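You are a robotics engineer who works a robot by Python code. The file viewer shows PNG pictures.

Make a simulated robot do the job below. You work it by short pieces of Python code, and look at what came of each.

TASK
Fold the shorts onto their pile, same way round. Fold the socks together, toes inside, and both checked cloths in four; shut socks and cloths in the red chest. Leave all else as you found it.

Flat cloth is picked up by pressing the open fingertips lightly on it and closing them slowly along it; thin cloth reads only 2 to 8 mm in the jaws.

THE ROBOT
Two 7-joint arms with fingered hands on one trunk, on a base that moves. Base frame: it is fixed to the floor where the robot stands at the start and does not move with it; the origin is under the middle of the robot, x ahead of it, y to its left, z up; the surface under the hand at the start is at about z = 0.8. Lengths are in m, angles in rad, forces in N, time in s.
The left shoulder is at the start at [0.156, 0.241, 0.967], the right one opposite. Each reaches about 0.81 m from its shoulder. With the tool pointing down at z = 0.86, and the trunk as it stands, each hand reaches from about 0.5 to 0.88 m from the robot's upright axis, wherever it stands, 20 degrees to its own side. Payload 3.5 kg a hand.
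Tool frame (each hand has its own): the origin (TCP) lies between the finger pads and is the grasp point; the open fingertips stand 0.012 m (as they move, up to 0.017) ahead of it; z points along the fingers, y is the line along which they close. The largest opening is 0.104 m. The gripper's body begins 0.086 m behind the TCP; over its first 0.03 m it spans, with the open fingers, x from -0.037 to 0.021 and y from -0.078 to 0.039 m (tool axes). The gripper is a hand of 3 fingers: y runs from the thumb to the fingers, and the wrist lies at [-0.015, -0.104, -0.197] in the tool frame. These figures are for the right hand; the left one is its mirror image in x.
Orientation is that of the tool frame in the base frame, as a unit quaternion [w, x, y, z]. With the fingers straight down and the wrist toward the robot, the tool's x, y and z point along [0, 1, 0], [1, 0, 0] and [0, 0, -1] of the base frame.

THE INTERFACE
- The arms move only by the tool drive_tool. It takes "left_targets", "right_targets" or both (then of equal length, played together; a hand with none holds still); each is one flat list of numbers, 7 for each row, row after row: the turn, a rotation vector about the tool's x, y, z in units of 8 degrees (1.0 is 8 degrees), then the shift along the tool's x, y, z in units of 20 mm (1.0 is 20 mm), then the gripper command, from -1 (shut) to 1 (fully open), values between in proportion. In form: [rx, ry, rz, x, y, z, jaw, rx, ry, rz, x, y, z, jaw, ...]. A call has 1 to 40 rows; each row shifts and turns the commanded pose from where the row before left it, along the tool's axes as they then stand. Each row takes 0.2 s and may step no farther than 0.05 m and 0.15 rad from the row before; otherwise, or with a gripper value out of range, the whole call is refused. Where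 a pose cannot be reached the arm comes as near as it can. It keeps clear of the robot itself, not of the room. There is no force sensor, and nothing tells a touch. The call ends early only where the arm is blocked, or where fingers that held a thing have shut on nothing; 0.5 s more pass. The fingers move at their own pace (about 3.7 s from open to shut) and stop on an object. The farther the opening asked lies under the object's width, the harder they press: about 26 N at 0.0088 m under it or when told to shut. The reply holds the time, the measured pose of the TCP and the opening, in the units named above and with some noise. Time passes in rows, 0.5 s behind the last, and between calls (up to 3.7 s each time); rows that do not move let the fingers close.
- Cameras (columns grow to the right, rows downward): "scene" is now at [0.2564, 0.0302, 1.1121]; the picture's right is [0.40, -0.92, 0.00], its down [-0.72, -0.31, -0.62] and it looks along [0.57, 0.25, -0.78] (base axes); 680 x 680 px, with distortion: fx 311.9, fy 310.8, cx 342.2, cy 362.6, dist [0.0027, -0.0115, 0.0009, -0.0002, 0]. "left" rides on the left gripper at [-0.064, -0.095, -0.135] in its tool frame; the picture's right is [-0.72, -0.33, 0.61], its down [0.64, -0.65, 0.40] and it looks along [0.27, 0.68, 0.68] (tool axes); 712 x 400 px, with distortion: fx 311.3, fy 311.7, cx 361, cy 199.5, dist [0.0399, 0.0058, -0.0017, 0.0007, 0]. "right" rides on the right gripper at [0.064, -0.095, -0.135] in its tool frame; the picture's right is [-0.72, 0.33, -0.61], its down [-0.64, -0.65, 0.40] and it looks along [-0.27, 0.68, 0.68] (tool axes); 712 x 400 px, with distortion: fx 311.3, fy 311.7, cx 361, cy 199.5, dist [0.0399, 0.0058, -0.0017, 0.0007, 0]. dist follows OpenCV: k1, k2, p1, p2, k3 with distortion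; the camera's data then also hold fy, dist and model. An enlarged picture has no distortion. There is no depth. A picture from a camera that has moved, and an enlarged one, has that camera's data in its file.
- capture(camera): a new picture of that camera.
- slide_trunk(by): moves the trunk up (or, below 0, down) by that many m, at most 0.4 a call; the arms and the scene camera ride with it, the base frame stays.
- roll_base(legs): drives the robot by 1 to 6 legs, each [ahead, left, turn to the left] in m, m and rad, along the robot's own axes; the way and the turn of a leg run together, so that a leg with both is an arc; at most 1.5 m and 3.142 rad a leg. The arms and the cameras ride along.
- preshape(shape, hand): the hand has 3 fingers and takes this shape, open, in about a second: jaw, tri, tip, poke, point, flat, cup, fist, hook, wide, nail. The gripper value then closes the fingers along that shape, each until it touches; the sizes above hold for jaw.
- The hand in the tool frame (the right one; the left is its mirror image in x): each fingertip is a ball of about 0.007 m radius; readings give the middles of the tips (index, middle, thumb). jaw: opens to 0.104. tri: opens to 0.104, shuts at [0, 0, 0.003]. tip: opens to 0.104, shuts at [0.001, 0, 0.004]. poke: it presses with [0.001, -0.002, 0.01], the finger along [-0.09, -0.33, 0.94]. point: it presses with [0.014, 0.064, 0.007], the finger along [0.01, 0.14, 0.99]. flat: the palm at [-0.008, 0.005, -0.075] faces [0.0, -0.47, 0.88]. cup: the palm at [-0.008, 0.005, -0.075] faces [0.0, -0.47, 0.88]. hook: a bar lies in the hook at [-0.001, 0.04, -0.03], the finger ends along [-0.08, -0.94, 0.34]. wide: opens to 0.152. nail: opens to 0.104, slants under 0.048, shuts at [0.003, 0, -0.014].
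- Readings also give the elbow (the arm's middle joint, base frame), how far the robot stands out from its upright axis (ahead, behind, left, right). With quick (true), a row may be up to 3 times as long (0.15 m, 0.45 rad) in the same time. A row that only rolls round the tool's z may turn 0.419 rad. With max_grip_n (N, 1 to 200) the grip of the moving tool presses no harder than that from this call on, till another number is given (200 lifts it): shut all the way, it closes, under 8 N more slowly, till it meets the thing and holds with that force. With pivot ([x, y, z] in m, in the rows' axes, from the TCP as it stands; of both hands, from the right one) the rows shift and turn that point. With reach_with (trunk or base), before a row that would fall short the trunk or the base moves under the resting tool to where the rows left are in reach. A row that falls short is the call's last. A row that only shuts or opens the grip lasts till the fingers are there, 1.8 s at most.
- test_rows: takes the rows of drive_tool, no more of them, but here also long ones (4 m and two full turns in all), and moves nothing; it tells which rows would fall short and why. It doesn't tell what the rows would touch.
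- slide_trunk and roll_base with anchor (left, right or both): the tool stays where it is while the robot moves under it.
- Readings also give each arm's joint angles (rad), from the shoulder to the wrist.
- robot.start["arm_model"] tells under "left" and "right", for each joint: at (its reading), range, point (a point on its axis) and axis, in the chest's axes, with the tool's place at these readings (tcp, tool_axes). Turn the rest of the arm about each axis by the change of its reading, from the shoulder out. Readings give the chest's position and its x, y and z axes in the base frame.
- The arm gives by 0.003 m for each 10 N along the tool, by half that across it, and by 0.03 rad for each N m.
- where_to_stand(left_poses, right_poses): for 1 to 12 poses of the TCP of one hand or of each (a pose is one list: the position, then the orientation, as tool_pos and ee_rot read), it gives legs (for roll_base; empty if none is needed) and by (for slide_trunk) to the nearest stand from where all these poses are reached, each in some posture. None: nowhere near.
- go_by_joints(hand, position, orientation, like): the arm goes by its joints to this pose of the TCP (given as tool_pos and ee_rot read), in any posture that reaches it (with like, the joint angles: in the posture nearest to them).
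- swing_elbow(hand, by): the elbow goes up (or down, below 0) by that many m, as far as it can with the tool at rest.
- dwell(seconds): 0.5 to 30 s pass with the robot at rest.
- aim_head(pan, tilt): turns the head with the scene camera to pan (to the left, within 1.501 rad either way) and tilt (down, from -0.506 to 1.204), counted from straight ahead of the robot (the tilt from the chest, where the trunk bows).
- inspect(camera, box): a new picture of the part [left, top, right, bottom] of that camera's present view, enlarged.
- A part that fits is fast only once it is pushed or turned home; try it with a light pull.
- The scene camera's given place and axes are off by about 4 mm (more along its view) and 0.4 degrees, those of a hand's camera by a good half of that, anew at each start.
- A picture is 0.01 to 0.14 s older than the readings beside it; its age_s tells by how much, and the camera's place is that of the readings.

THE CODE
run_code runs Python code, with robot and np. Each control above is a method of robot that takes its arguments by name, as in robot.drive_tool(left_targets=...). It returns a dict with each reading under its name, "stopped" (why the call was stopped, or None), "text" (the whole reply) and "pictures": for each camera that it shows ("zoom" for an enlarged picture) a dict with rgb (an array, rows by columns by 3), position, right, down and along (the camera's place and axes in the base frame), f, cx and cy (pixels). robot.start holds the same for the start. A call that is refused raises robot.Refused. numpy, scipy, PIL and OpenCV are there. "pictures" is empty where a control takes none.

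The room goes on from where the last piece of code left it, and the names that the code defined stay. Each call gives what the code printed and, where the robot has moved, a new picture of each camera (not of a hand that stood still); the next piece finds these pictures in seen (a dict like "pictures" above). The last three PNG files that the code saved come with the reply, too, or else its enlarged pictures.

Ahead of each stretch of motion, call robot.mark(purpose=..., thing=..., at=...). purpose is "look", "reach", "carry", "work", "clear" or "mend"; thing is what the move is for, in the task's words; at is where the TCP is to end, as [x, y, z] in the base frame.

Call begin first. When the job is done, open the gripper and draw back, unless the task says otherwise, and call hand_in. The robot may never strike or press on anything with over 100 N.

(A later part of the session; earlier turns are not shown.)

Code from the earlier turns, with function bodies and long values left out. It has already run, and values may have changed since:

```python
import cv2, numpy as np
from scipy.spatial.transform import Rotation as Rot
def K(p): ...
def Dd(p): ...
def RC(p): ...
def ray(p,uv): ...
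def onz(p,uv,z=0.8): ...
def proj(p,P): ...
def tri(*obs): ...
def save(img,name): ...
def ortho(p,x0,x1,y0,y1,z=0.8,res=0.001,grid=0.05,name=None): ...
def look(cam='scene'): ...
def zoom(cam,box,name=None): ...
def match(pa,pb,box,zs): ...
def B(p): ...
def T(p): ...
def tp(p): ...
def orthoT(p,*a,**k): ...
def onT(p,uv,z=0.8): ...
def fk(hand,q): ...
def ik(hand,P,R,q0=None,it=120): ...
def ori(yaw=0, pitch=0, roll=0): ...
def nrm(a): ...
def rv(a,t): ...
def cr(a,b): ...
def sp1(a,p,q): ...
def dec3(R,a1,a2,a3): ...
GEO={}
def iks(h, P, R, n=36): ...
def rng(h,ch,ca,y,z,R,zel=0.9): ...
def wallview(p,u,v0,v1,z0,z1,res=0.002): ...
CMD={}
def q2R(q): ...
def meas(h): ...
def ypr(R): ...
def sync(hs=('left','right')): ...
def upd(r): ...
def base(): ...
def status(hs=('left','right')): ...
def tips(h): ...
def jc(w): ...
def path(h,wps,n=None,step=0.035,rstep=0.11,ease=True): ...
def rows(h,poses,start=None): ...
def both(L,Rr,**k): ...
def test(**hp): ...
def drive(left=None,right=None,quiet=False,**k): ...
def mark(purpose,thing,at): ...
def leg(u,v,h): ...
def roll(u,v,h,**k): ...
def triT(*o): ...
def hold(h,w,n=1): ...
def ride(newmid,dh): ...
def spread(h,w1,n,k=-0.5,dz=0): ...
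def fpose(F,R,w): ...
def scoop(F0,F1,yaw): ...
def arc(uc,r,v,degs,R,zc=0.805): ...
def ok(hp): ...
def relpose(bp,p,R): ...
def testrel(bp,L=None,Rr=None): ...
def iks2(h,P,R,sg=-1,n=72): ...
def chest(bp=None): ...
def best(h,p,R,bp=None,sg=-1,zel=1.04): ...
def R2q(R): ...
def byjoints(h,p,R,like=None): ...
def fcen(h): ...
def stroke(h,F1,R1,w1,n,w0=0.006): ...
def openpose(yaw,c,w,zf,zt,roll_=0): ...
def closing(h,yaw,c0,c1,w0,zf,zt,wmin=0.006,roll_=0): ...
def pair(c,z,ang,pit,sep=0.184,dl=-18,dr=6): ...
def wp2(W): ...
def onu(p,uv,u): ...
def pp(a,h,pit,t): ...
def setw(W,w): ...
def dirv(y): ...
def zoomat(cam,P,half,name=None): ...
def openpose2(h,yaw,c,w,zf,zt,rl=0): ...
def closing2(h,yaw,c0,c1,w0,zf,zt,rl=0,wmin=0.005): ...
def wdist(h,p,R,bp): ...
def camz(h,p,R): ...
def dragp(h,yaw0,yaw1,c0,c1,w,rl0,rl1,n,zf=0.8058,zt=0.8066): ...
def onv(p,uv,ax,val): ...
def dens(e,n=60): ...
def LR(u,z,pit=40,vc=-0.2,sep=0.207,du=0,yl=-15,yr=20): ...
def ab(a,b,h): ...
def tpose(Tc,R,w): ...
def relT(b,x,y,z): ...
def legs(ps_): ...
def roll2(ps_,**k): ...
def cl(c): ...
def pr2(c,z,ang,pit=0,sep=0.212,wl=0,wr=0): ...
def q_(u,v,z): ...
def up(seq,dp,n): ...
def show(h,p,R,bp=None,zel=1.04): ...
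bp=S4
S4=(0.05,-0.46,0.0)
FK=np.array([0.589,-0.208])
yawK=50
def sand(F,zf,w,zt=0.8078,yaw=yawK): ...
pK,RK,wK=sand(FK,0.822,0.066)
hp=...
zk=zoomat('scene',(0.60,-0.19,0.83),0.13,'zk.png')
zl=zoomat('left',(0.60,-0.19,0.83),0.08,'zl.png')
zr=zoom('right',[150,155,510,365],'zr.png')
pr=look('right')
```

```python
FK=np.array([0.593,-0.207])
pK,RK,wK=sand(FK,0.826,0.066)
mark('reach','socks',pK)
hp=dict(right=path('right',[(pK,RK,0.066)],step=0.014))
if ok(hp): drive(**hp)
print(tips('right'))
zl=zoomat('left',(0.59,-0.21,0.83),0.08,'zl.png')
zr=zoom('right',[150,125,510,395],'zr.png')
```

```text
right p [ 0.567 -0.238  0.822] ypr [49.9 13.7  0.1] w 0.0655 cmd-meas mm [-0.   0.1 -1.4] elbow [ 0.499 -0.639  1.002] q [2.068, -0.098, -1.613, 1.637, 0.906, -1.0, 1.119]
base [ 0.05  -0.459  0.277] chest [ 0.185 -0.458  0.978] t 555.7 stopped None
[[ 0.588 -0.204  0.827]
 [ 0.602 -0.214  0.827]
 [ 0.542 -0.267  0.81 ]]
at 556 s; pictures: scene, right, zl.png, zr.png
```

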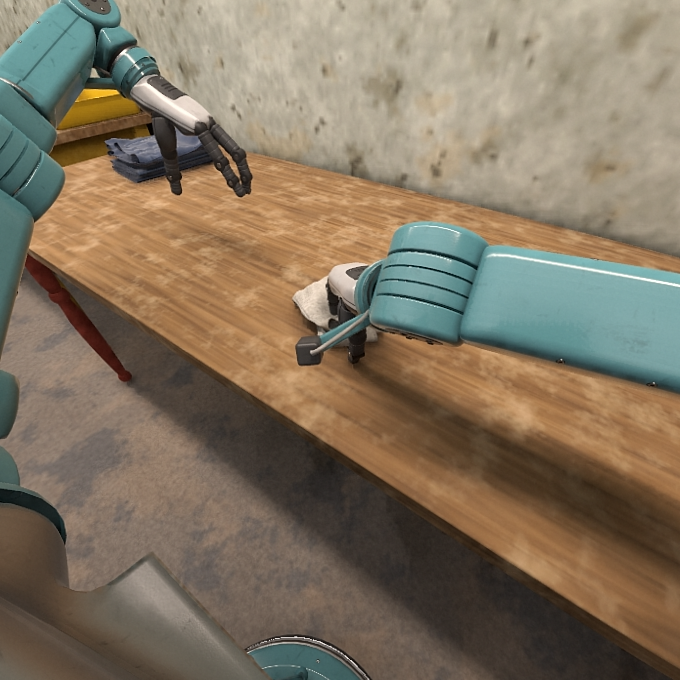

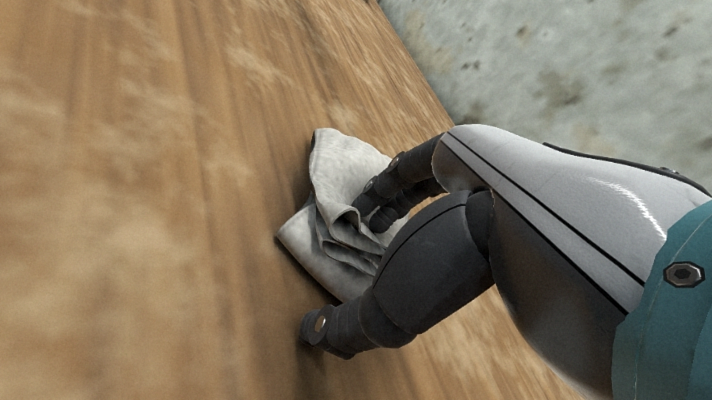

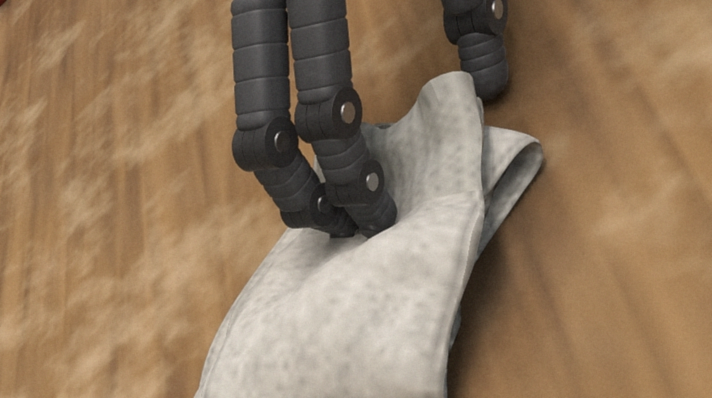

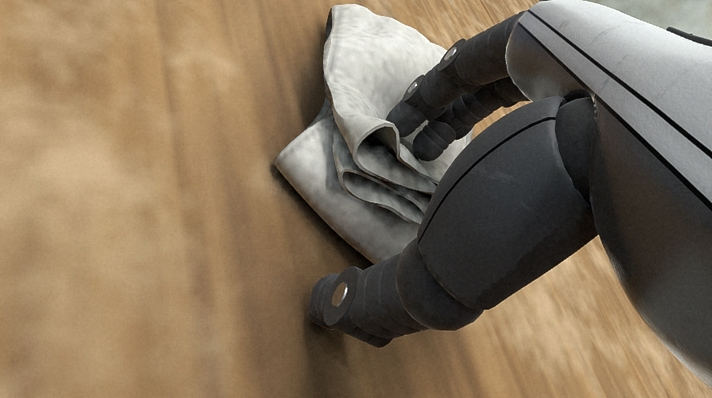

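```python
mark('reach','socks',(0.585,-0.217,0.818))
seq=[sand(FK,0.823,0.066,0.8068)]
for w in np.arange(0.061,0.02,-0.005):
    seq.append(sand(FK,0.823,w,0.8068))
hp=dict(right=seq)
if ok(hp): drive(**hp)
print(tips('right'))
zl=zoomat('left',(0.59,-0.21,0.83),0.08,'zl.png')
zr=zoom('right',[150,125,510,395],'zr.png')
```

```text
right p [ 0.582 -0.221  0.819] ypr [49.9 28.9  0.1] w 0.0186 cmd-meas mm [-0.3  0.6 -0.5] elbow [ 0.503 -0.651  0.952] q [1.901, -0.058, -1.618, 1.717, 0.433, -0.958, 1.302]
base [ 0.05  -0.459  0.277] chest [ 0.185 -0.458  0.978] t 558.7 stopped None
[[ 0.587 -0.206  0.823]
 [ 0.601 -0.215  0.824]
 [ 0.578 -0.226  0.813]]
at 559 s; pictures: scene, right, zl.png, zr.png
```

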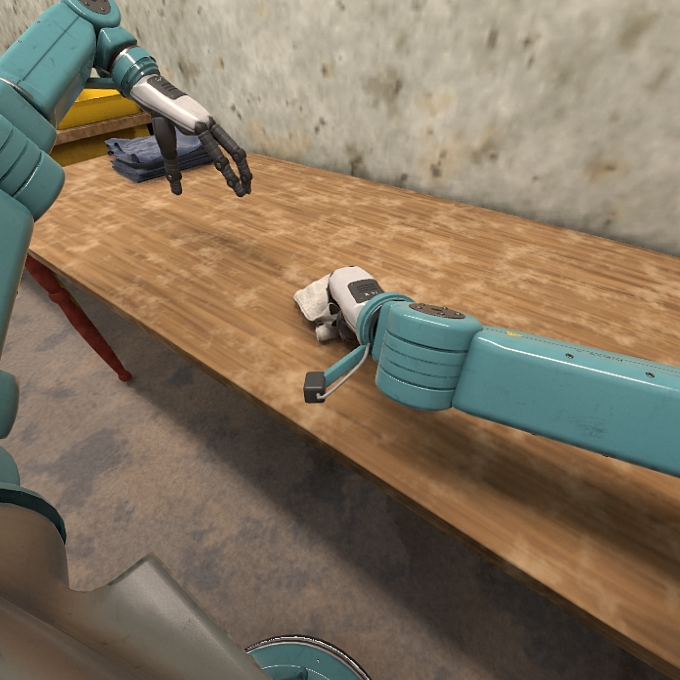

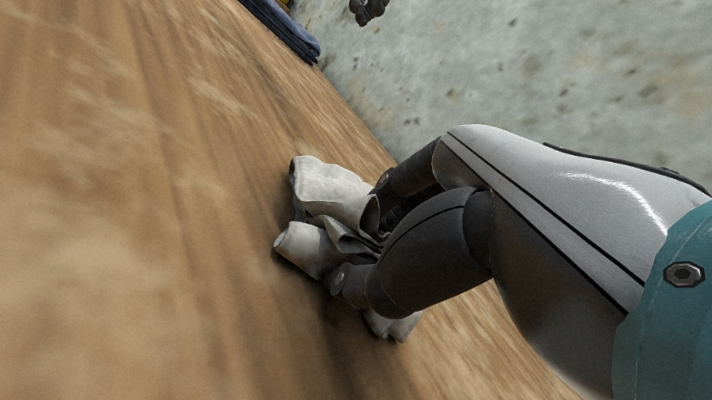

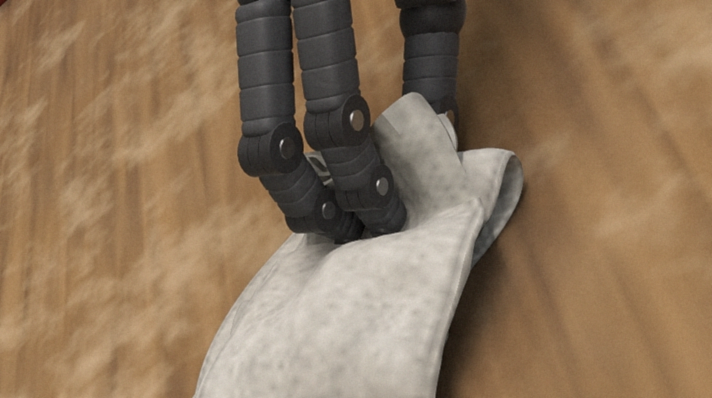

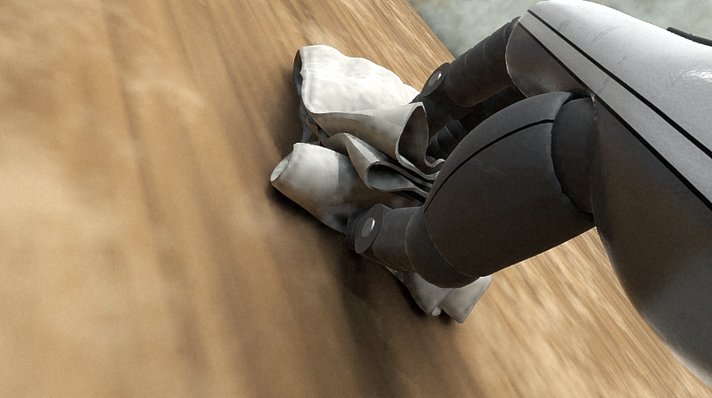

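```python
p,R,w=CMD['right']
p1=p+np.array([0.002,0.002,-0.003])
seq=[(p1,R,0.015),(p1,R,0.008),(p1,R,0.0),(p1,R,0.0),(p1,R,0.0)]
drive(right=seq)
print(tips('right'))
mark('carry','socks',(0.585,-0.22,0.88))
hp=dict(right=path('right',[(p1+[0.003,0.003,0.06],ori(50,29),0.0)],step=0.012))
if ok(hp): drive(**hp)
print(tips('right'))
zl=zoomat('left',(0.60,-0.20,0.85),0.09,'zl.png')
zr=zoom('right',[150,125,510,395],'zr.png')
zk=zoomat('scene',(0.59,-0.20,0.85),0.12,'zk.png')
```

```text
right p [ 0.585 -0.219  0.817] ypr [49.8 29.1  0. ] w 0.0101 cmd-meas mm [-1.   0.7 -1.9] elbow [ 0.503 -0.649  0.95 ] q [1.895, -0.063, -1.62, 1.702, 0.426, -0.949, 1.299]
base [ 0.05  -0.459  0.277] chest [ 0.185 -0.458  0.978] t 560.8 stopped None
[[ 0.585 -0.204  0.819]
 [ 0.602 -0.216  0.822]
 [ 0.579 -0.222  0.812]]
right p [ 0.587 -0.215  0.875] ypr [49.9 28.9  0.1] w 0.008 cmd-meas mm [-0.2 -0.2 -0.3] elbow [ 0.502 -0.646  0.99 ] q [2.018, -0.075, -1.538, 1.681, 0.6, -0.967, 1.229]
base [ 0.05  -0.459  0.277] chest [ 0.185 -0.458  0.978] t 563.0 stopped None
[[ 0.593 -0.206  0.878]
 [ 0.603 -0.212  0.879]
 [ 0.586 -0.222  0.87 ]]
at 563 s; pictures: scene, right, zl.png, zr.png, zk.png
```

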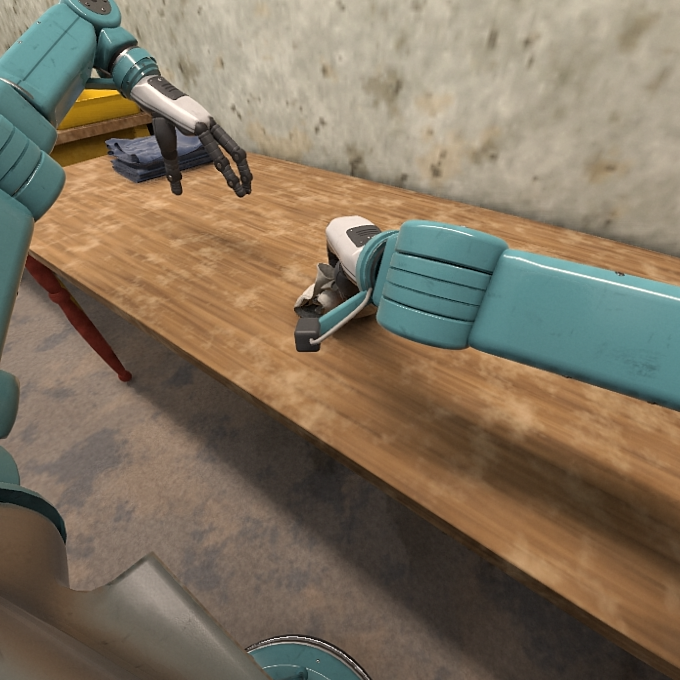

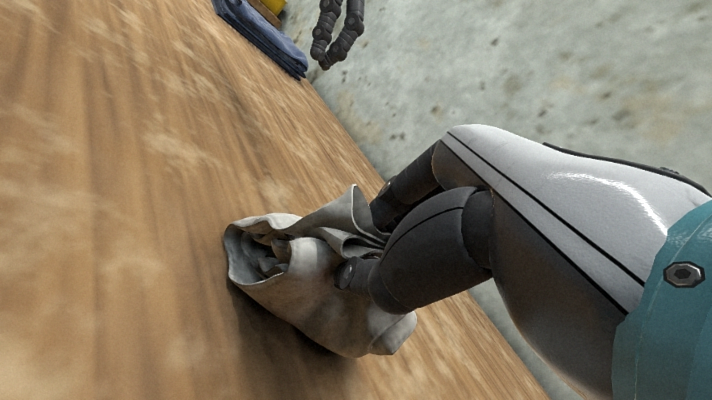

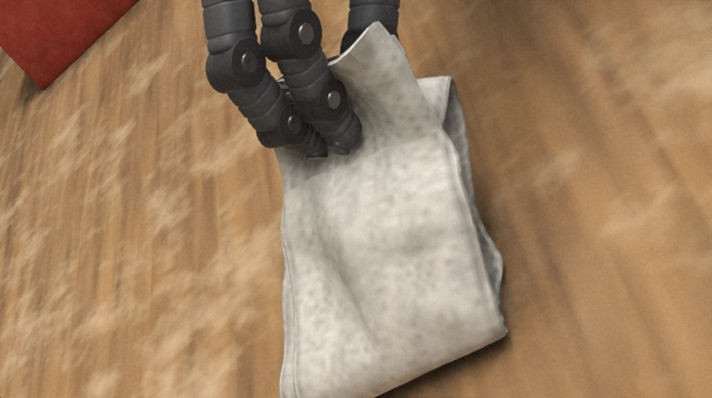

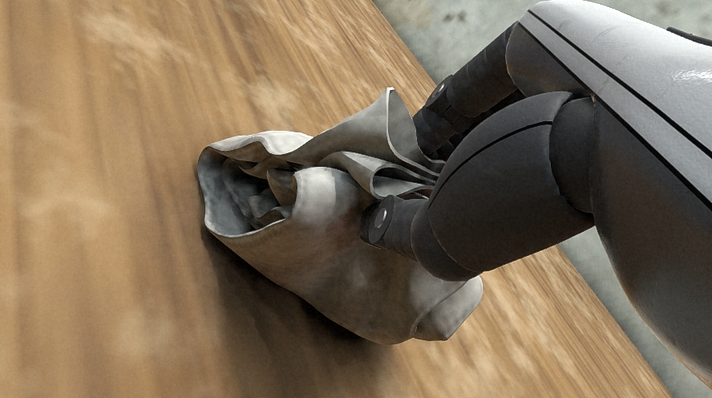

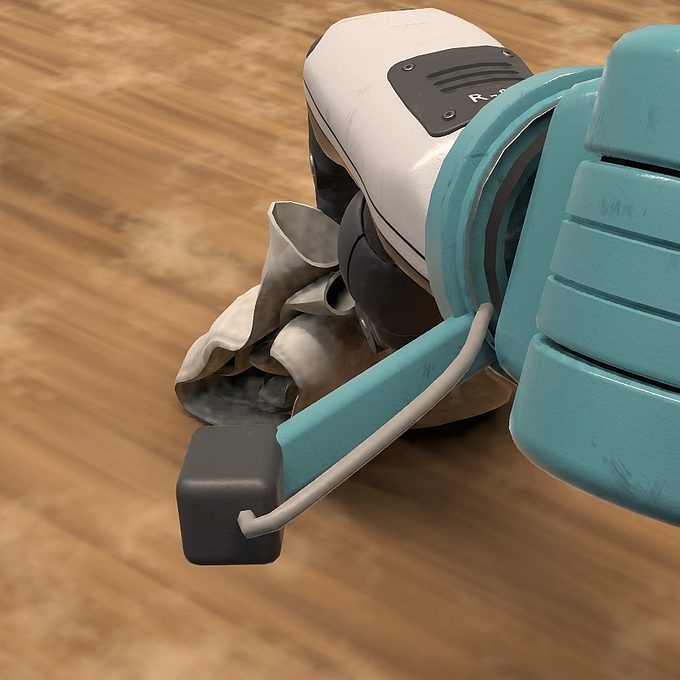

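```python
show('right',(0.58,-0.35,1.02),ori(40,25));show('right',(0.62,-0.8,1.06),ori(10,22));show('right',(0.615,-0.93,0.97),ori(0,22));show('right',(0.57,-0.93,0.835),ori(0,12))
mark('carry','socks',(0.615,-0.93,0.965))
hp=dict(right=path('right',[((0.595,-0.27,0.97),ori(48,26),0.0),((0.615,-0.50,1.045),ori(32,24),0.0),((0.62,-0.78,1.055),ori(12,22),0.0),((0.618,-0.905,1.025),ori(2,22),0.0),((0.615,-0.93,0.965),ori(0,22),0.0)],step=0.035))
if ok(hp): drive(**hp)
r=robot.aim_head(pan=-0.75,tilt=0.65);upd(r)
zk=zoomat('scene',(0.64,-0.93,0.88),0.18,'zk.png')
```

```text
[ 0.58 -0.35  1.02] [40. 25. -0.] wd 0.381 ('q', array([ 2.56,  0.29, -1.54,  1.92,  1.19, -1.02,  1.25]), 'el', array([ 0.448, -0.755,  1.141]), 'mg', np.float64(0.4))
[ 0.62 -0.8   1.06] [10. 22. -0.] wd 0.372 ('q', array([ 2.58,  1.33, -1.43,  1.96,  1.51, -1.3 ,  0.52]), 'el', array([ 0.283, -0.984,  1.032]), 'mg', np.float64(0.39))
[ 0.615 -0.93   0.97 ] [ 0. 22.  0.] wd 0.373 ('q', array([ 2.02,  1.66, -1.13,  1.95,  1.43, -1.06,  0.35]), 'el', array([ 0.203, -1.001,  0.983]), 'mg', np.float64(0.56))
[ 0.57  -0.93   0.835] [ 0. 12.  0.] wd 0.334 ('q', array([ 1.91,  1.84, -1.41,  2.12,  1.35, -0.85,  0.39]), 'el', array([ 0.153, -0.997,  0.977]), 'mg', np.float64(0.39))
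right p [ 0.615 -0.931  0.964] ypr [-0.4 21.8  0.1] w 0.0062 cmd-meas mm [-0.3  0.6  0.7] elbow [ 0.204 -1.001  0.976] q [2.18, 1.66, -1.283, 1.958, 1.421, -1.072, 0.353]
base [ 0.05  -0.459  0.277] chest [ 0.186 -0.458  0.976] t 569.6 stopped None
at 572 s; pictures: scene, right, zk.png
```

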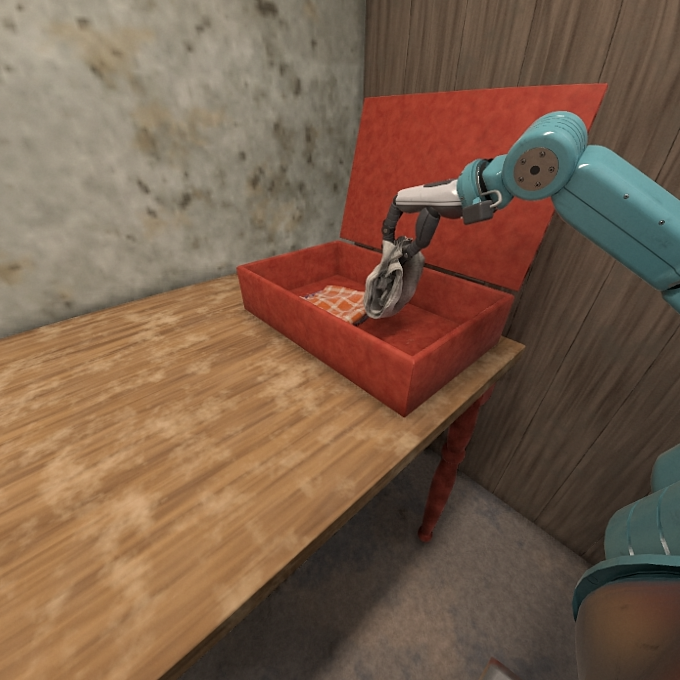

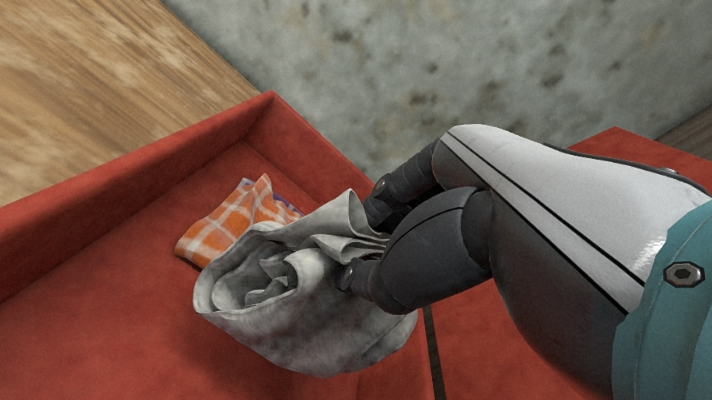

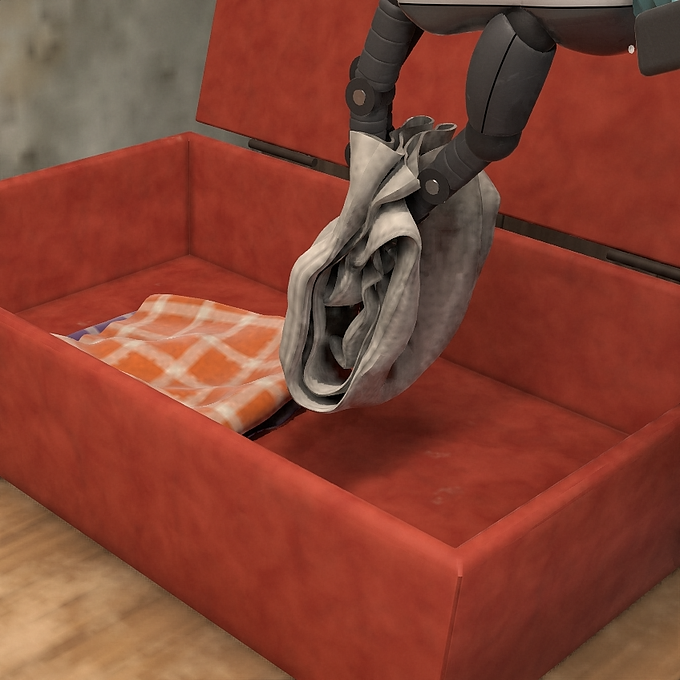

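```python
mark('carry','socks',(0.576,-0.93,0.845))
hp=dict(right=path('right',[((0.628,-0.93,0.925),ori(0,22),0.0),((0.607,-0.93,0.885),ori(0,20),0.0),((0.576,-0.93,0.845),ori(0,14),0.0)],step=0.016))
if ok(hp): drive(**hp)
zk=zoomat('scene',(0.60,-0.93,0.87),0.16,'zk.png')
```

```text
right p [ 0.576 -0.93   0.845] ypr [-0.1 14.1  0.1] w 0.006 cmd-meas mm [-0.2 -0.1  0.3] elbow [ 0.156 -0.997  0.964] q [2.1, 1.829, -1.539, 2.117, 1.332, -0.887, 0.38]
base [ 0.05  -0.459  0.277] chest [ 0.185 -0.458  0.978] t 574.1 stopped None
at 575 s; pictures: scene, right, zk.png
```

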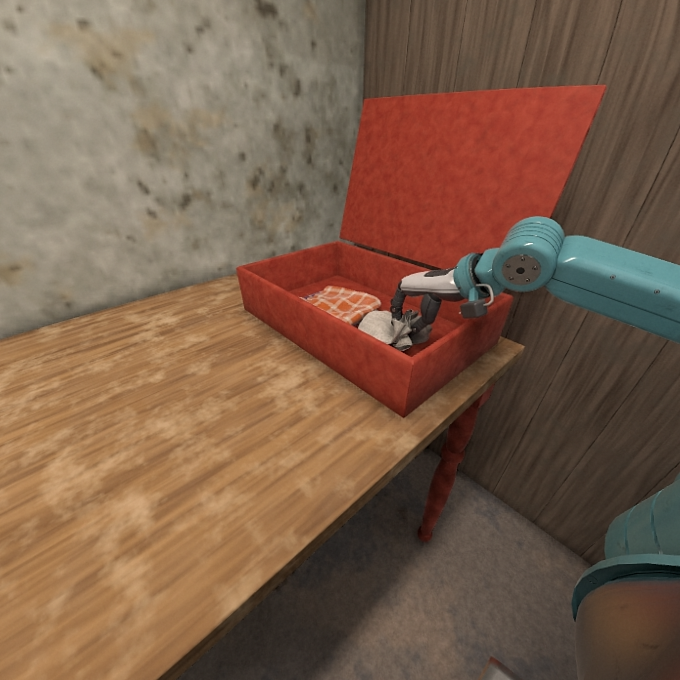

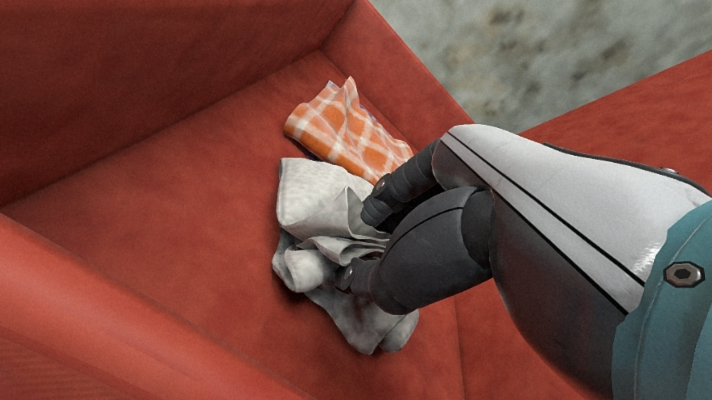

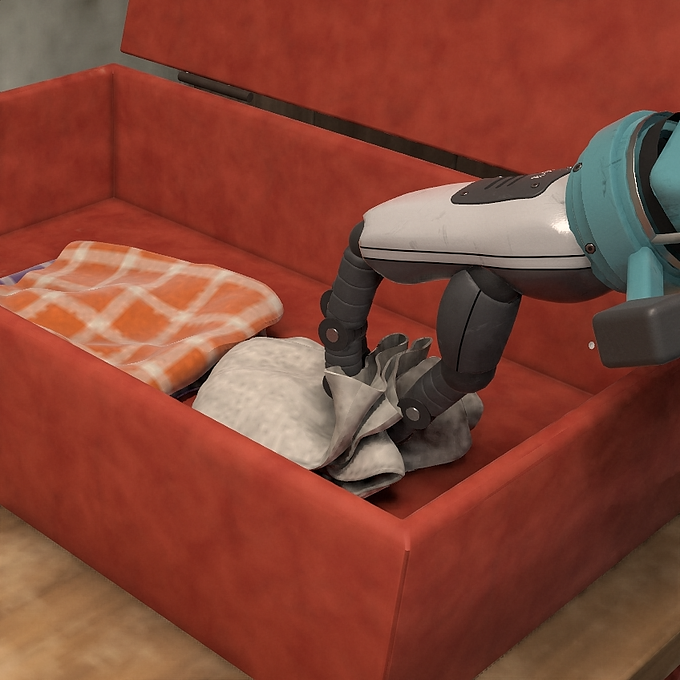

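```python
mark('clear','socks',(0.555,-0.93,0.98))
Rr=stroke('right',(0.578,-0.93,0.848),ori(0,0),0.046,8)
p,R,w=Rr[-1];print(p)
CM=CMD['right'];CMD['right']=Rr[-1]
Rr=Rr+path('right',[(p+[0.0,0,0.05],ori(0,0),0.05),(p+[0.0,0.0,0.13],ori(0,3),0.06)],step=0.028)
CMD['right']=CM
hp=dict(right=Rr)
if ok(hp): drive(**hp)
zk=zoomat('scene',(0.62,-0.93,0.85),0.16,'zk.png')
zr=zoom('right',[90,130,470,390],'zr.png')
```

```text
[ 0.548 -0.93   0.852]
right p [ 0.548 -0.93   0.982] ypr [0.  2.9 0. ] w 0.058 cmd-meas mm [-0.1  0.4 -0.2] elbow [ 0.229 -0.999  0.99 ] q [2.232, 1.562, -1.114, 1.857, 1.576, -1.604, 0.297]
base [ 0.05  -0.459  0.277] chest [ 0.185 -0.458  0.978] t 577.7 stopped None
at 578 s; pictures: scene, right, zk.png, zr.png
```

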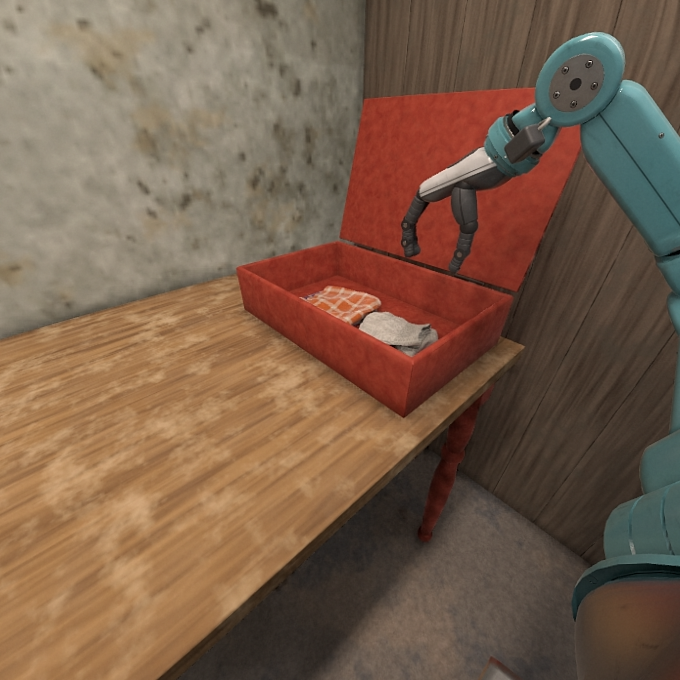

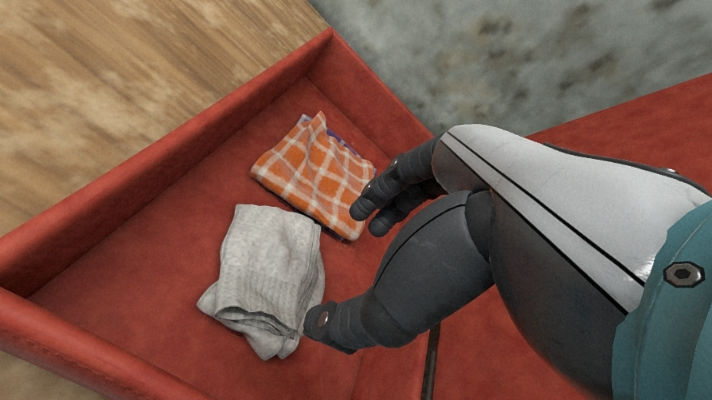

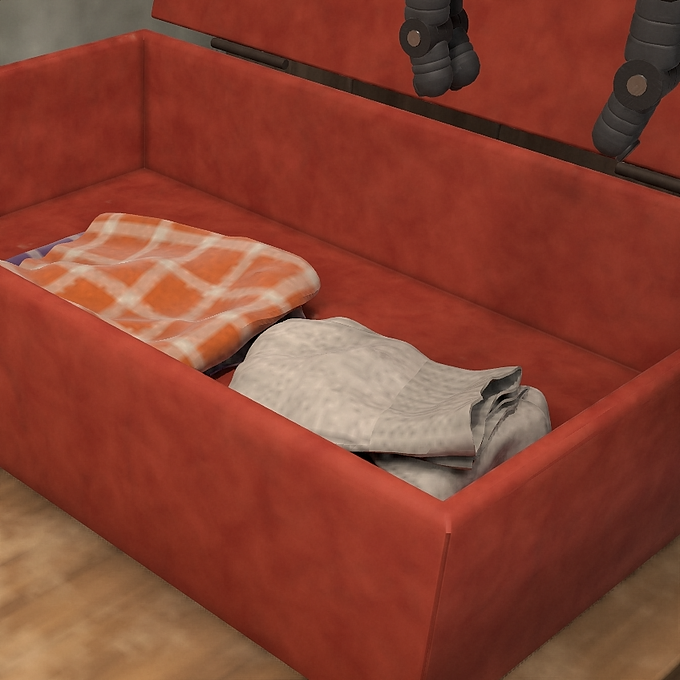

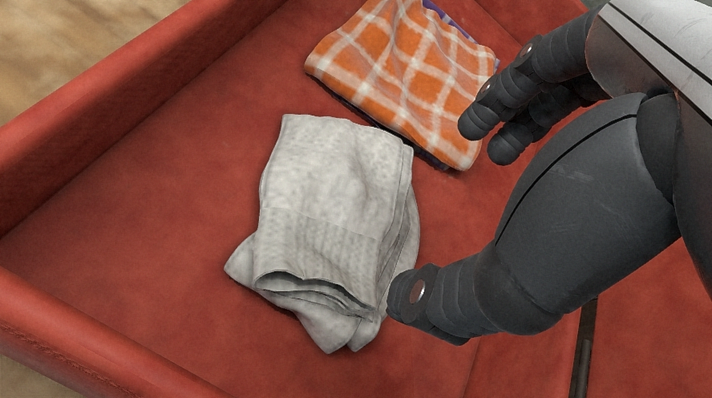

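```python
z1=zoom('right',[150,190,390,370],'z1.png')
z2=zoom('right',[220,100,440,250],'z2.png')
pr=look('right')
o=orthoT(pr,0.46,0.93,-1.09,-0.78,z=0.832,res=0.0007,grid=0.04,name='o.png')
```

```text
at 578 s; pictures: z1.png, z2.png, o.png
```

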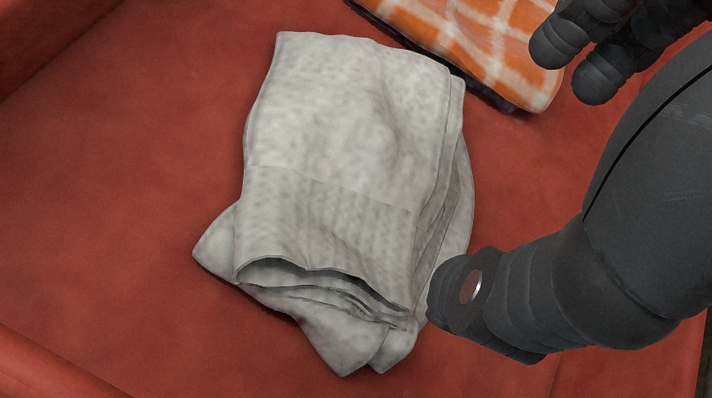

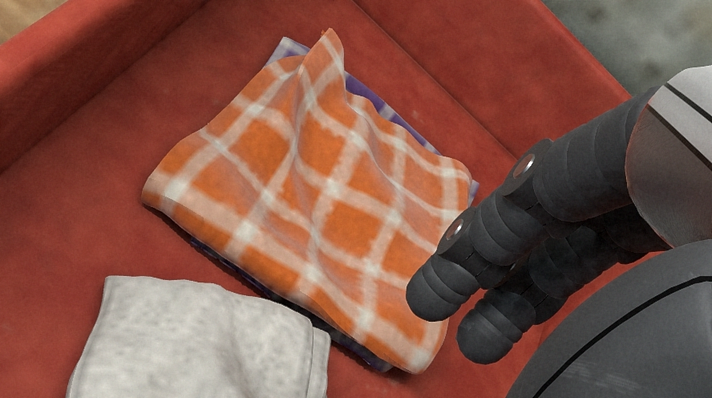

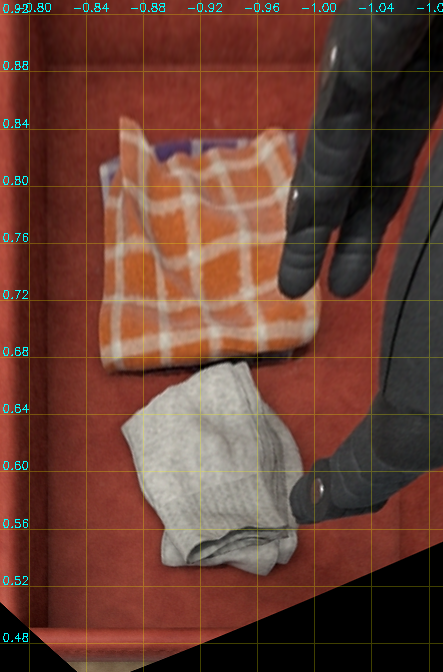

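```python
zh=zoom('scene',[470,240,560,330],'zh.png')
zt_=zoom('scene',[560,60,640,140],'zt.png')
zq=zoom('right',[370,300,530,400],'zq.png')
def Rx(t): return Rot.from_euler('x',t,degrees=True).as_matrix()
HG=np.array([0,-1.085,0.902])
def lidpose(th,r=0.255,u=0.485,n=0.006,yo=0,pit=62):
    return HG+Rx(th)@np.array([u,r,n]),Rx(th)@ori(yo,pit)
for bp in [(-0.08,-0.48,-15),(-0.12,-0.50,-15)]:
  for yo in (0,-20):
    print(bp,yo)
    for th in (106,80,55,30,4):
        p,R=lidpose(th,yo=yo);b=best('right',p,R,bp,zel=0.9)
        print('  ',th,np.round(p,3),round(wdist('right',p,R,bp),3),None if b is None else (np.round(b[0],2),np.round(b[1],2),round(b[2],2)))
```

```text
(-0.08, -0.48, -15) 0
   106 [ 0.485 -1.161  1.145] 0.506 (array([ 2.34,  1.29, -1.5 ,  1.23,  1.88, -0.51,  1.52]), array([ 0.03, -1.05,  1.01]), np.float64(0.63))
   80 [ 0.485 -1.047  1.154] 0.428 (array([ 2.32,  1.35, -1.44,  1.69,  1.14, -0.52,  1.91]), array([ 0.01, -1.05,  1.01]), np.float64(0.64))
   55 [ 0.485 -0.944  1.114] 0.352 (array([ 2.42,  1.34, -1.63,  2.05,  0.55, -0.64,  2.15]), array([ 0.02, -1.05,  1.01]), np.float64(0.47))
   30 [ 0.485 -0.867  1.035] 0.293 (array([ 2.14,  1.27, -1.55,  2.29,  0.09, -0.84,  2.07]), array([ 0.04, -1.05,  0.99]), np.float64(0.22))
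   4 [ 0.485 -0.831  0.926] 0.277 (array([ 1.78,  1.19, -1.56,  2.35, -0.39, -0.94,  1.84]), array([ 0.07, -1.05,  0.95]), np.float64(0.16))
(-0.08, -0.48, -15) -20
   106 [ 0.485 -1.161  1.145] 0.555 (array([ 2.48,  1.06, -1.48,  0.82,  1.89, -1.06,  1.34]), array([ 0.08, -1.03,  1.06]), np.float64(0.48))
   80 [ 0.485 -1.047  1.154] 0.46 (array([ 2.62,  1.19, -1.61,  1.52,  1.39, -0.96,  1.7 ]), array([ 0.04, -1.04,  1.05]), np.float64(0.34))
   55 [ 0.485 -0.944  1.114] 0.364 (array([ 2.46,  1.17, -1.48,  1.99,  0.88, -1.14,  1.9 ]), array([ 0.06, -1.04,  1.04]), np.float64(0.5))
   30 [ 0.485 -0.867  1.035] 0.288 (array([ 2.23,  1.05, -1.5 ,  2.31,  0.37, -1.41,  1.92]), array([ 0.1 , -1.03,  1.02]), np.float64(0.2))
   4 [ 0.485 -0.831  0.926] 0.268 (array([ 1.78,  0.92, -1.54,  2.39, -0.29, -1.56,  1.63]), array([ 0.14, -1.02,  0.93]), np.float64(0.13))
(-0.12, -0.5, -15) 0
   106 [ 0.485 -1.161  1.145] 0.512 (array([ 2.31,  1.18, -1.52,  1.19,  1.79, -0.46,  1.63]), array([ 0.02, -1.06,  1.02]), np.float64(0.65))
   80 [ 0.485 -1.047  1.154] 0.44 (array([ 2.33,  1.22, -1.49,  1.63,  1.  , -0.51,  2.05]), array([ 0.01, -1.07,  1.02]), np.float64(0.63))
   55 [ 0.485 -0.944  1.114] 0.372 (array([ 2.2 ,  1.19, -1.41,  1.96,  0.49, -0.7 ,  2.15]), array([ 0.02, -1.07,  1.01]), np.float64(0.55))
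   30 [ 0.485 -0.867  1.035] 0.321 (array([ 2.17,  1.11, -1.61,  2.18,  0.05, -0.88,  2.12]), array([ 0.05, -1.06,  1.  ]), np.float64(0.34))
   4 [ 0.485 -0.831  0.926] 0.309 (array([ 1.7 ,  1.03, -1.44,  2.23, -0.35, -0.95,  1.75]), array([ 0.07, -1.05,  0.93]), np.float64(0.29))
(-0.12, -0.5, -15) -20
   106 [ 0.485 -1.161  1.145] 0.56 (array([ 2.5 ,  0.96, -1.6 ,  0.76,  1.96, -0.98,  1.35]), array([ 0.07, -1.04,  1.07]), np.float64(0.47))
   80 [ 0.485 -1.047  1.154] 0.472 (array([ 2.56,  1.08, -1.59,  1.45,  1.34, -0.94,  1.76]), array([ 0.03, -1.05,  1.07]), np.float64(0.4))
   55 [ 0.485 -0.944  1.114] 0.387 (array([ 2.44,  1.03, -1.51,  1.89,  0.82, -1.14,  1.96]), array([ 0.05, -1.05,  1.06]), np.float64(0.52))
   30 [ 0.485 -0.867  1.035] 0.322 (array([ 2.23,  0.9 , -1.54,  2.17,  0.34, -1.41,  1.95]), array([ 0.1 , -1.03,  1.03]), np.float64(0.34))
   4 [ 0.485 -0.831  0.926] 0.307 (array([ 1.8 ,  0.78, -1.54,  2.23, -0.27, -1.55,  1.64]), array([ 0.14, -1.02,  0.93]), np.float64(0.28))
at 578 s; pictures: zh.png, zt.png, zq.png
```

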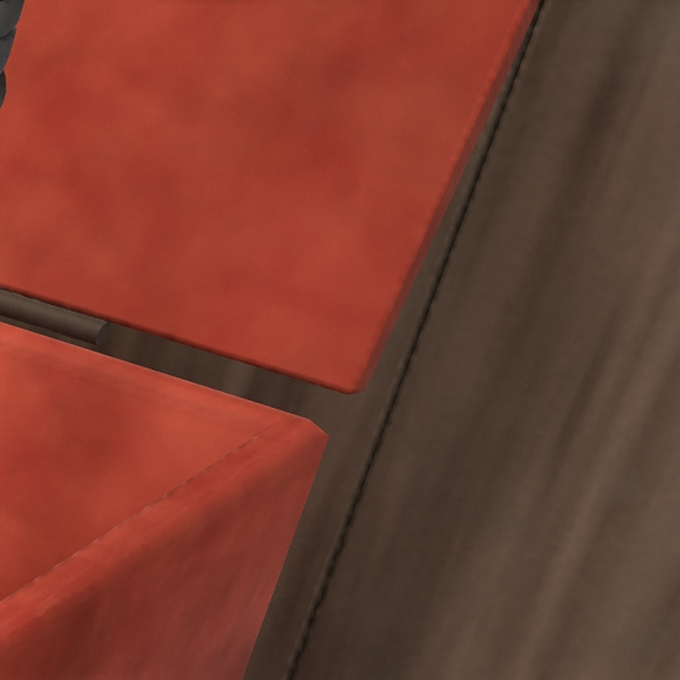

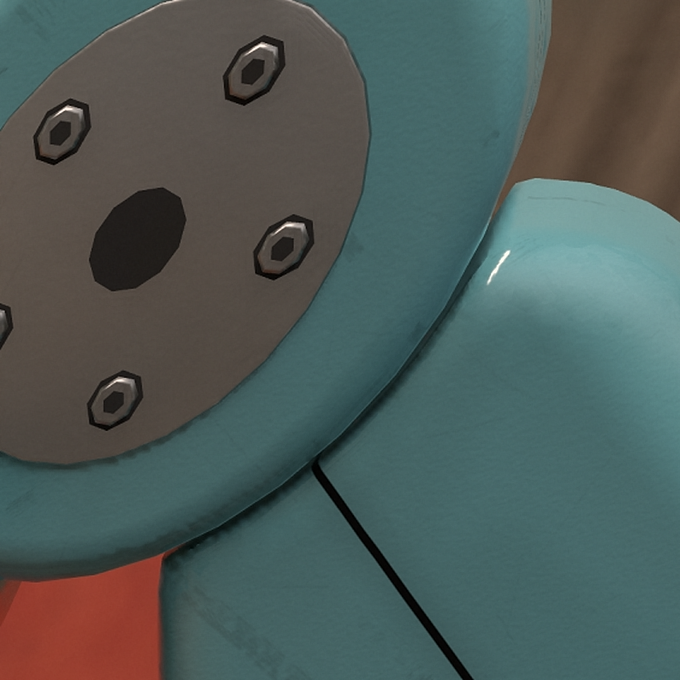

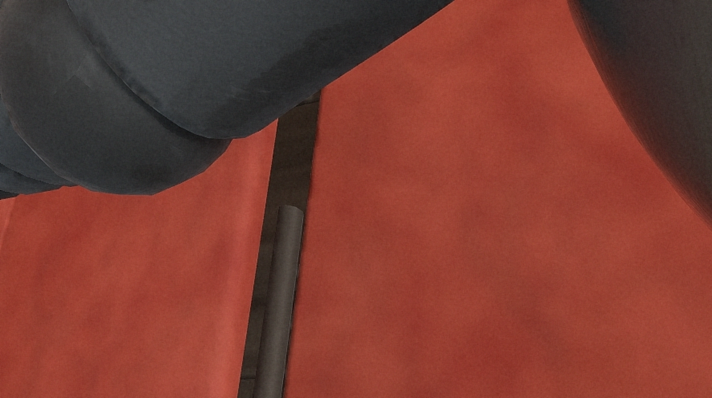

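```python
def rayT(p,uv):
    a=onT(p,uv,0.5);o=T(p['position']);return o,(np.ravel(a)-o)
def lineu(*obs):
    A=[];b=[]
    for p,uv in obs:
        o,d=rayT(p,uv);n=np.array([-d[2],d[1]]);n/=np.linalg.norm(n);A.append(n);b.append(n@o[1:])
    return np.linalg.lstsq(np.array(A),np.array(b),rcond=None)[0]
print('hinge',lineu((zq,(289,220)),(zh,(100,332))),lineu((zq,(270,390)),(zh,(10,302))))
print('lid lower edge',lineu((zq,(305,220)),(zh,(200,345))))
print('rim outer',lineu((zq,(262,220)),(zh,(200,384))))
S5=(-0.11,-0.49,-15.0)
pL,RL=lidpose(106,u=0.42,yo=-8)
mark('reach','red chest lid',pL)
roll2([S5])
print(CMD['right'][0])
hp=dict(right=path('right',[(pL,RL,0.06)]))
print(len(hp['right']));ok(hp)
for x in hp['right'][::3]:
    b=best('right',x[0],x[1],zel=1.0)
    print(np.round(x[0],3),np.round(x[0]+x[1]@GEO['right']['wt'],3),None if b is None else (np.round(b[0],2),np.round(b[1],2),round(b[2],2)))
```

```text
hinge [-1.087  0.902] [-1.088  0.902]
lid lower edge [-1.088  0.906]
rim outer [-1.081  0.9  ]
left p [ 0.58  -0.141  0.931] ypr [-85.4   4.9   0.2] w 0.104 cmd-meas mm [0. 0. 0.] elbow [ 0.334 -0.109  1.032] q [2.29, 1.018, -1.484, 0.541, 2.115, -1.923, -1.454]
right p [ 0.245 -1.076  0.982] ypr [-15.7   3.2   0. ] w 0.0582 cmd-meas mm [0. 0. 0.] elbow [-0.081 -1.057  0.99 ] q [2.231, 1.562, -1.115, 1.859, 1.574, -1.602, 0.297]
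base [ -0.11   -0.488 -15.594] chest [ 0.022 -0.523  0.978] t 579.4 stopped None
[ 0.245 -1.076  0.982]
21
[ 0.246 -1.077  0.983] [ 0.13  -1.061  1.174] (array([ 1.34,  1.52, -0.19,  1.85,  1.55, -1.64,  0.3 ]), array([-0.07, -1.06,  0.98]), np.float64(0.37))
[ 0.265 -1.086  1.001] [ 0.134 -1.089  1.182] (array([ 1.87,  1.51, -0.72,  1.72,  1.6 , -1.58,  0.39]), array([-0.07, -1.06,  0.99]), np.float64(0.43))
[ 0.296 -1.101  1.03 ] [ 0.139 -1.128  1.187] (array([ 2.77,  1.48, -1.69,  1.54,  1.75, -1.41,  0.53]), array([-0.06, -1.06,  1.01]), np.float64(0.19))
[ 0.327 -1.116  1.059] [ 0.146 -1.156  1.184] (array([ 2.61,  1.44, -1.56,  1.4 ,  1.83, -1.28,  0.71]), array([-0.05, -1.06,  1.01]), np.float64(0.35))
[ 0.359 -1.131  1.088] [ 0.157 -1.171  1.175] (array([ 2.49,  1.41, -1.46,  1.32,  1.88, -1.13,  0.93]), array([-0.04, -1.06,  1.01]), np.float64(0.48))
[ 0.39  -1.146  1.117] [ 0.173 -1.174  1.166] (array([ 2.39,  1.38, -1.39,  1.29,  1.88, -0.96,  1.21]), array([-0.03, -1.06,  1.01]), np.float64(0.58))
[ 0.415 -1.159  1.141] [ 0.192 -1.168  1.161] (array([ 2.57,  1.35, -1.66,  1.28,  1.91, -0.76,  1.47]), array([-0.02, -1.06,  1.02]), np.float64(0.4))
at 579 s; pictures: scene, right, left
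```

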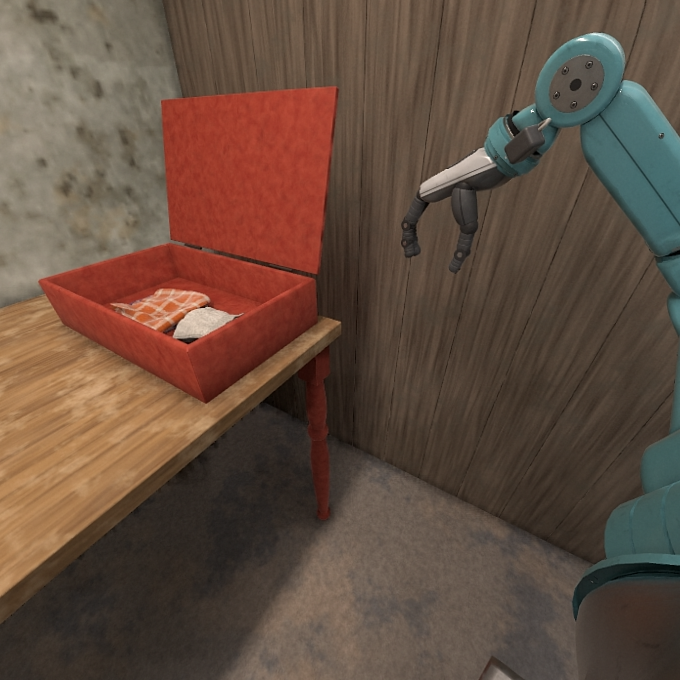

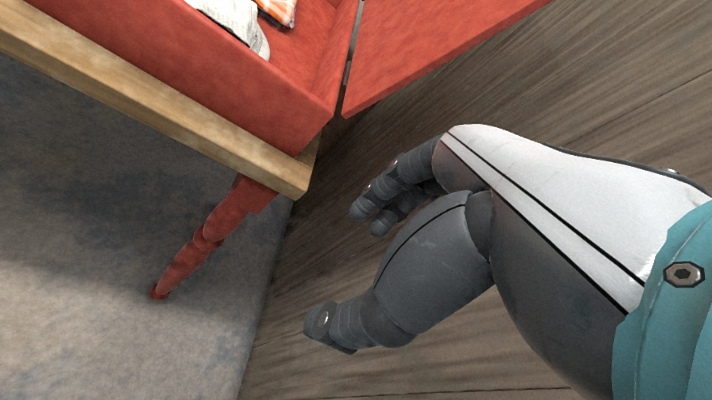

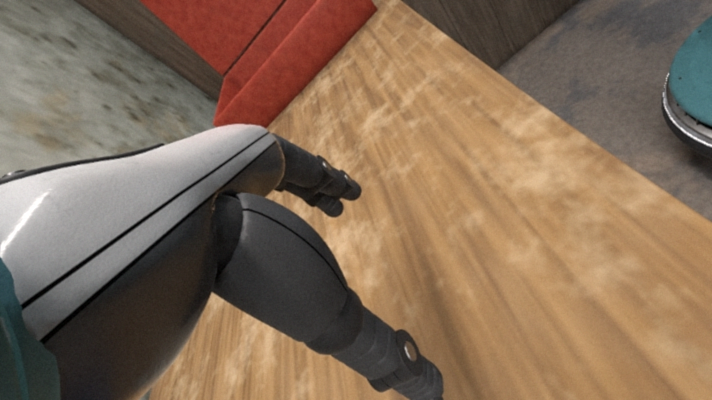

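```python
za=zoom('right',[310,60,430,128],'za.png')
zb=zoom('right',[470,0,590,68],'zb.png')
zc=zoom('scene',[290,70,370,150],'zc.png')
zd=zoom('scene',[280,230,360,310])
```

```text
at 579 s; pictures: za.png, zb.png, zc.png
```

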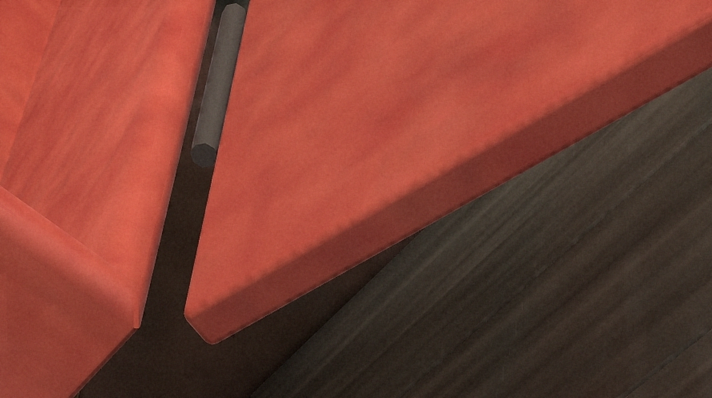

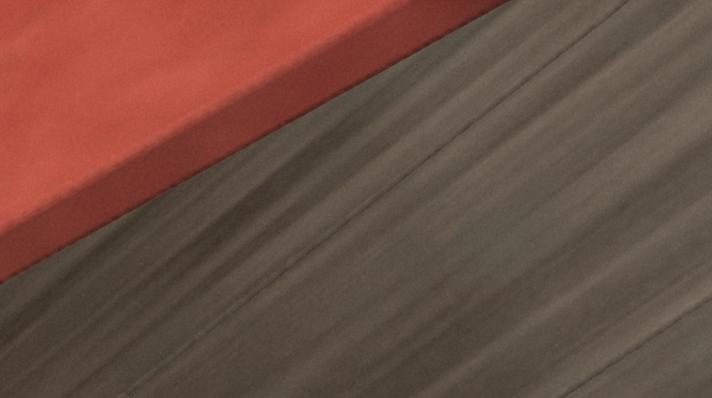

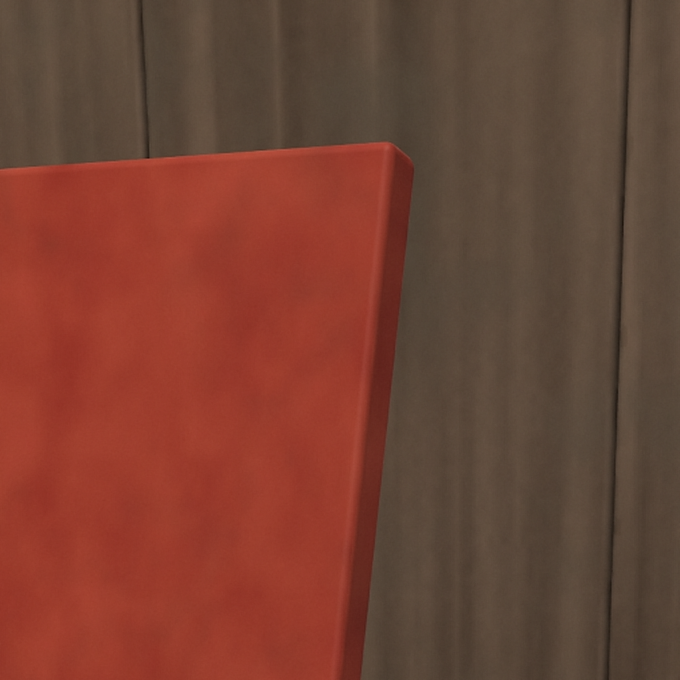

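```python
for U in (0.466,):
    for nm,p,uv in [('in low',za,(184,317)),('out low',za,(211,346)),('in',za,(700,22)),('out',za,(700,66)),('in',zb,(380,12)),('out',zb,(480,16)),('hinge',za,(204,155)),('rim corner',za,(140,327)),('sc in top',zc,(390,142)),('sc out top',zc,(414,163)),('sc in',zc,(340,678)),('sc out',zc,(361,678))]:
        P=np.ravel(onu(p,uv,U));d=P[1:]-[-1.0875,0.902]
        print(nm,P,'r %.4f ang %.1f'%(np.linalg.norm(d),np.degrees(np.arctan2(d[1],d[0]))))
ps=look('scene')
print(triT((za,(184,317)),(ps,(316.5,274))), triT((za,(140,327)),(ps,(316,280))))
```

```text
in low [ 0.466 -1.09   0.906] r 0.0049 ang 123.0
out low [ 0.466 -1.098  0.904] r 0.0110 ang 168.4
in [ 0.466 -1.119  1.013] r 0.1157 ang 105.7
out [ 0.466 -1.125  1.008] r 0.1125 ang 109.3
in [ 0.466 -1.143  1.103] r 0.2089 ang 105.3
out [ 0.466 -1.154  1.112] r 0.2203 ang 107.5
hinge [ 0.466 -1.072  0.937] r 0.0385 ang 66.0
rim corner [ 0.466 -1.085  0.898] r 0.0045 ang -58.3
sc in top [ 0.466 -1.164  1.19 ] r 0.2979 ang 105.0
sc out top [ 0.466 -1.173  1.187] r 0.2979 ang 106.7
sc in [ 0.466 -1.143  1.106] r 0.2119 ang 105.3
sc out [ 0.466 -1.151  1.106] r 0.2138 ang 107.4
(array([ 0.469, -1.091,  0.905]), array([0.5, 0.5])) (array([ 0.468, -1.086,  0.896]), array([0.9, 0.9]))
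at 579 s; pictures: none, as the robot has not moved
```

```python
HG=np.array([0,-1.0875,0.902]);TH0=105.3
def lp(th,u=0.49,n=0.006,r=0.262,yo=-5): return lidpose(th,r=r,u=u,n=n,yo=yo)
p0,R0_=lp(TH0,u=0.41);p1,R1_=lp(TH0)
mark('reach','red chest lid',p1)
hp=dict(right=path('right',[(p0,R0_,0.045),(p1,R1_,0.045,4)]))
print(len(hp['right']))
if ok(hp): drive(**hp)
def inlid(P,th): return (Rx(-th)@(np.array(P)-HG).T).T
print(inlid(tips('right'),TH0))
zr=zoom('right',[220,130,480,330],'zr.png')
zc=zoomat('scene',p1,0.09,'zc.png')
```

```text
27
right p [ 0.489 -1.161  1.153] ypr [-60.8 -15.9  92.9] w 0.0449 cmd-meas mm [ 0.8 -1.5  0.6] elbow [ 0.056 -1.049  1.01 ] q [2.129, 1.101, -1.091, 1.054, 1.669, -0.749, 1.513]
base [ -0.111  -0.488 -15.594] chest [ 0.022 -0.523  0.977] t 585.7 stopped None
[[ 0.507  0.266  0.029]
 [ 0.506  0.249  0.029]
 [ 0.477  0.262 -0.023]]
at 586 s; pictures: scene, right, zr.png, zc.png
```

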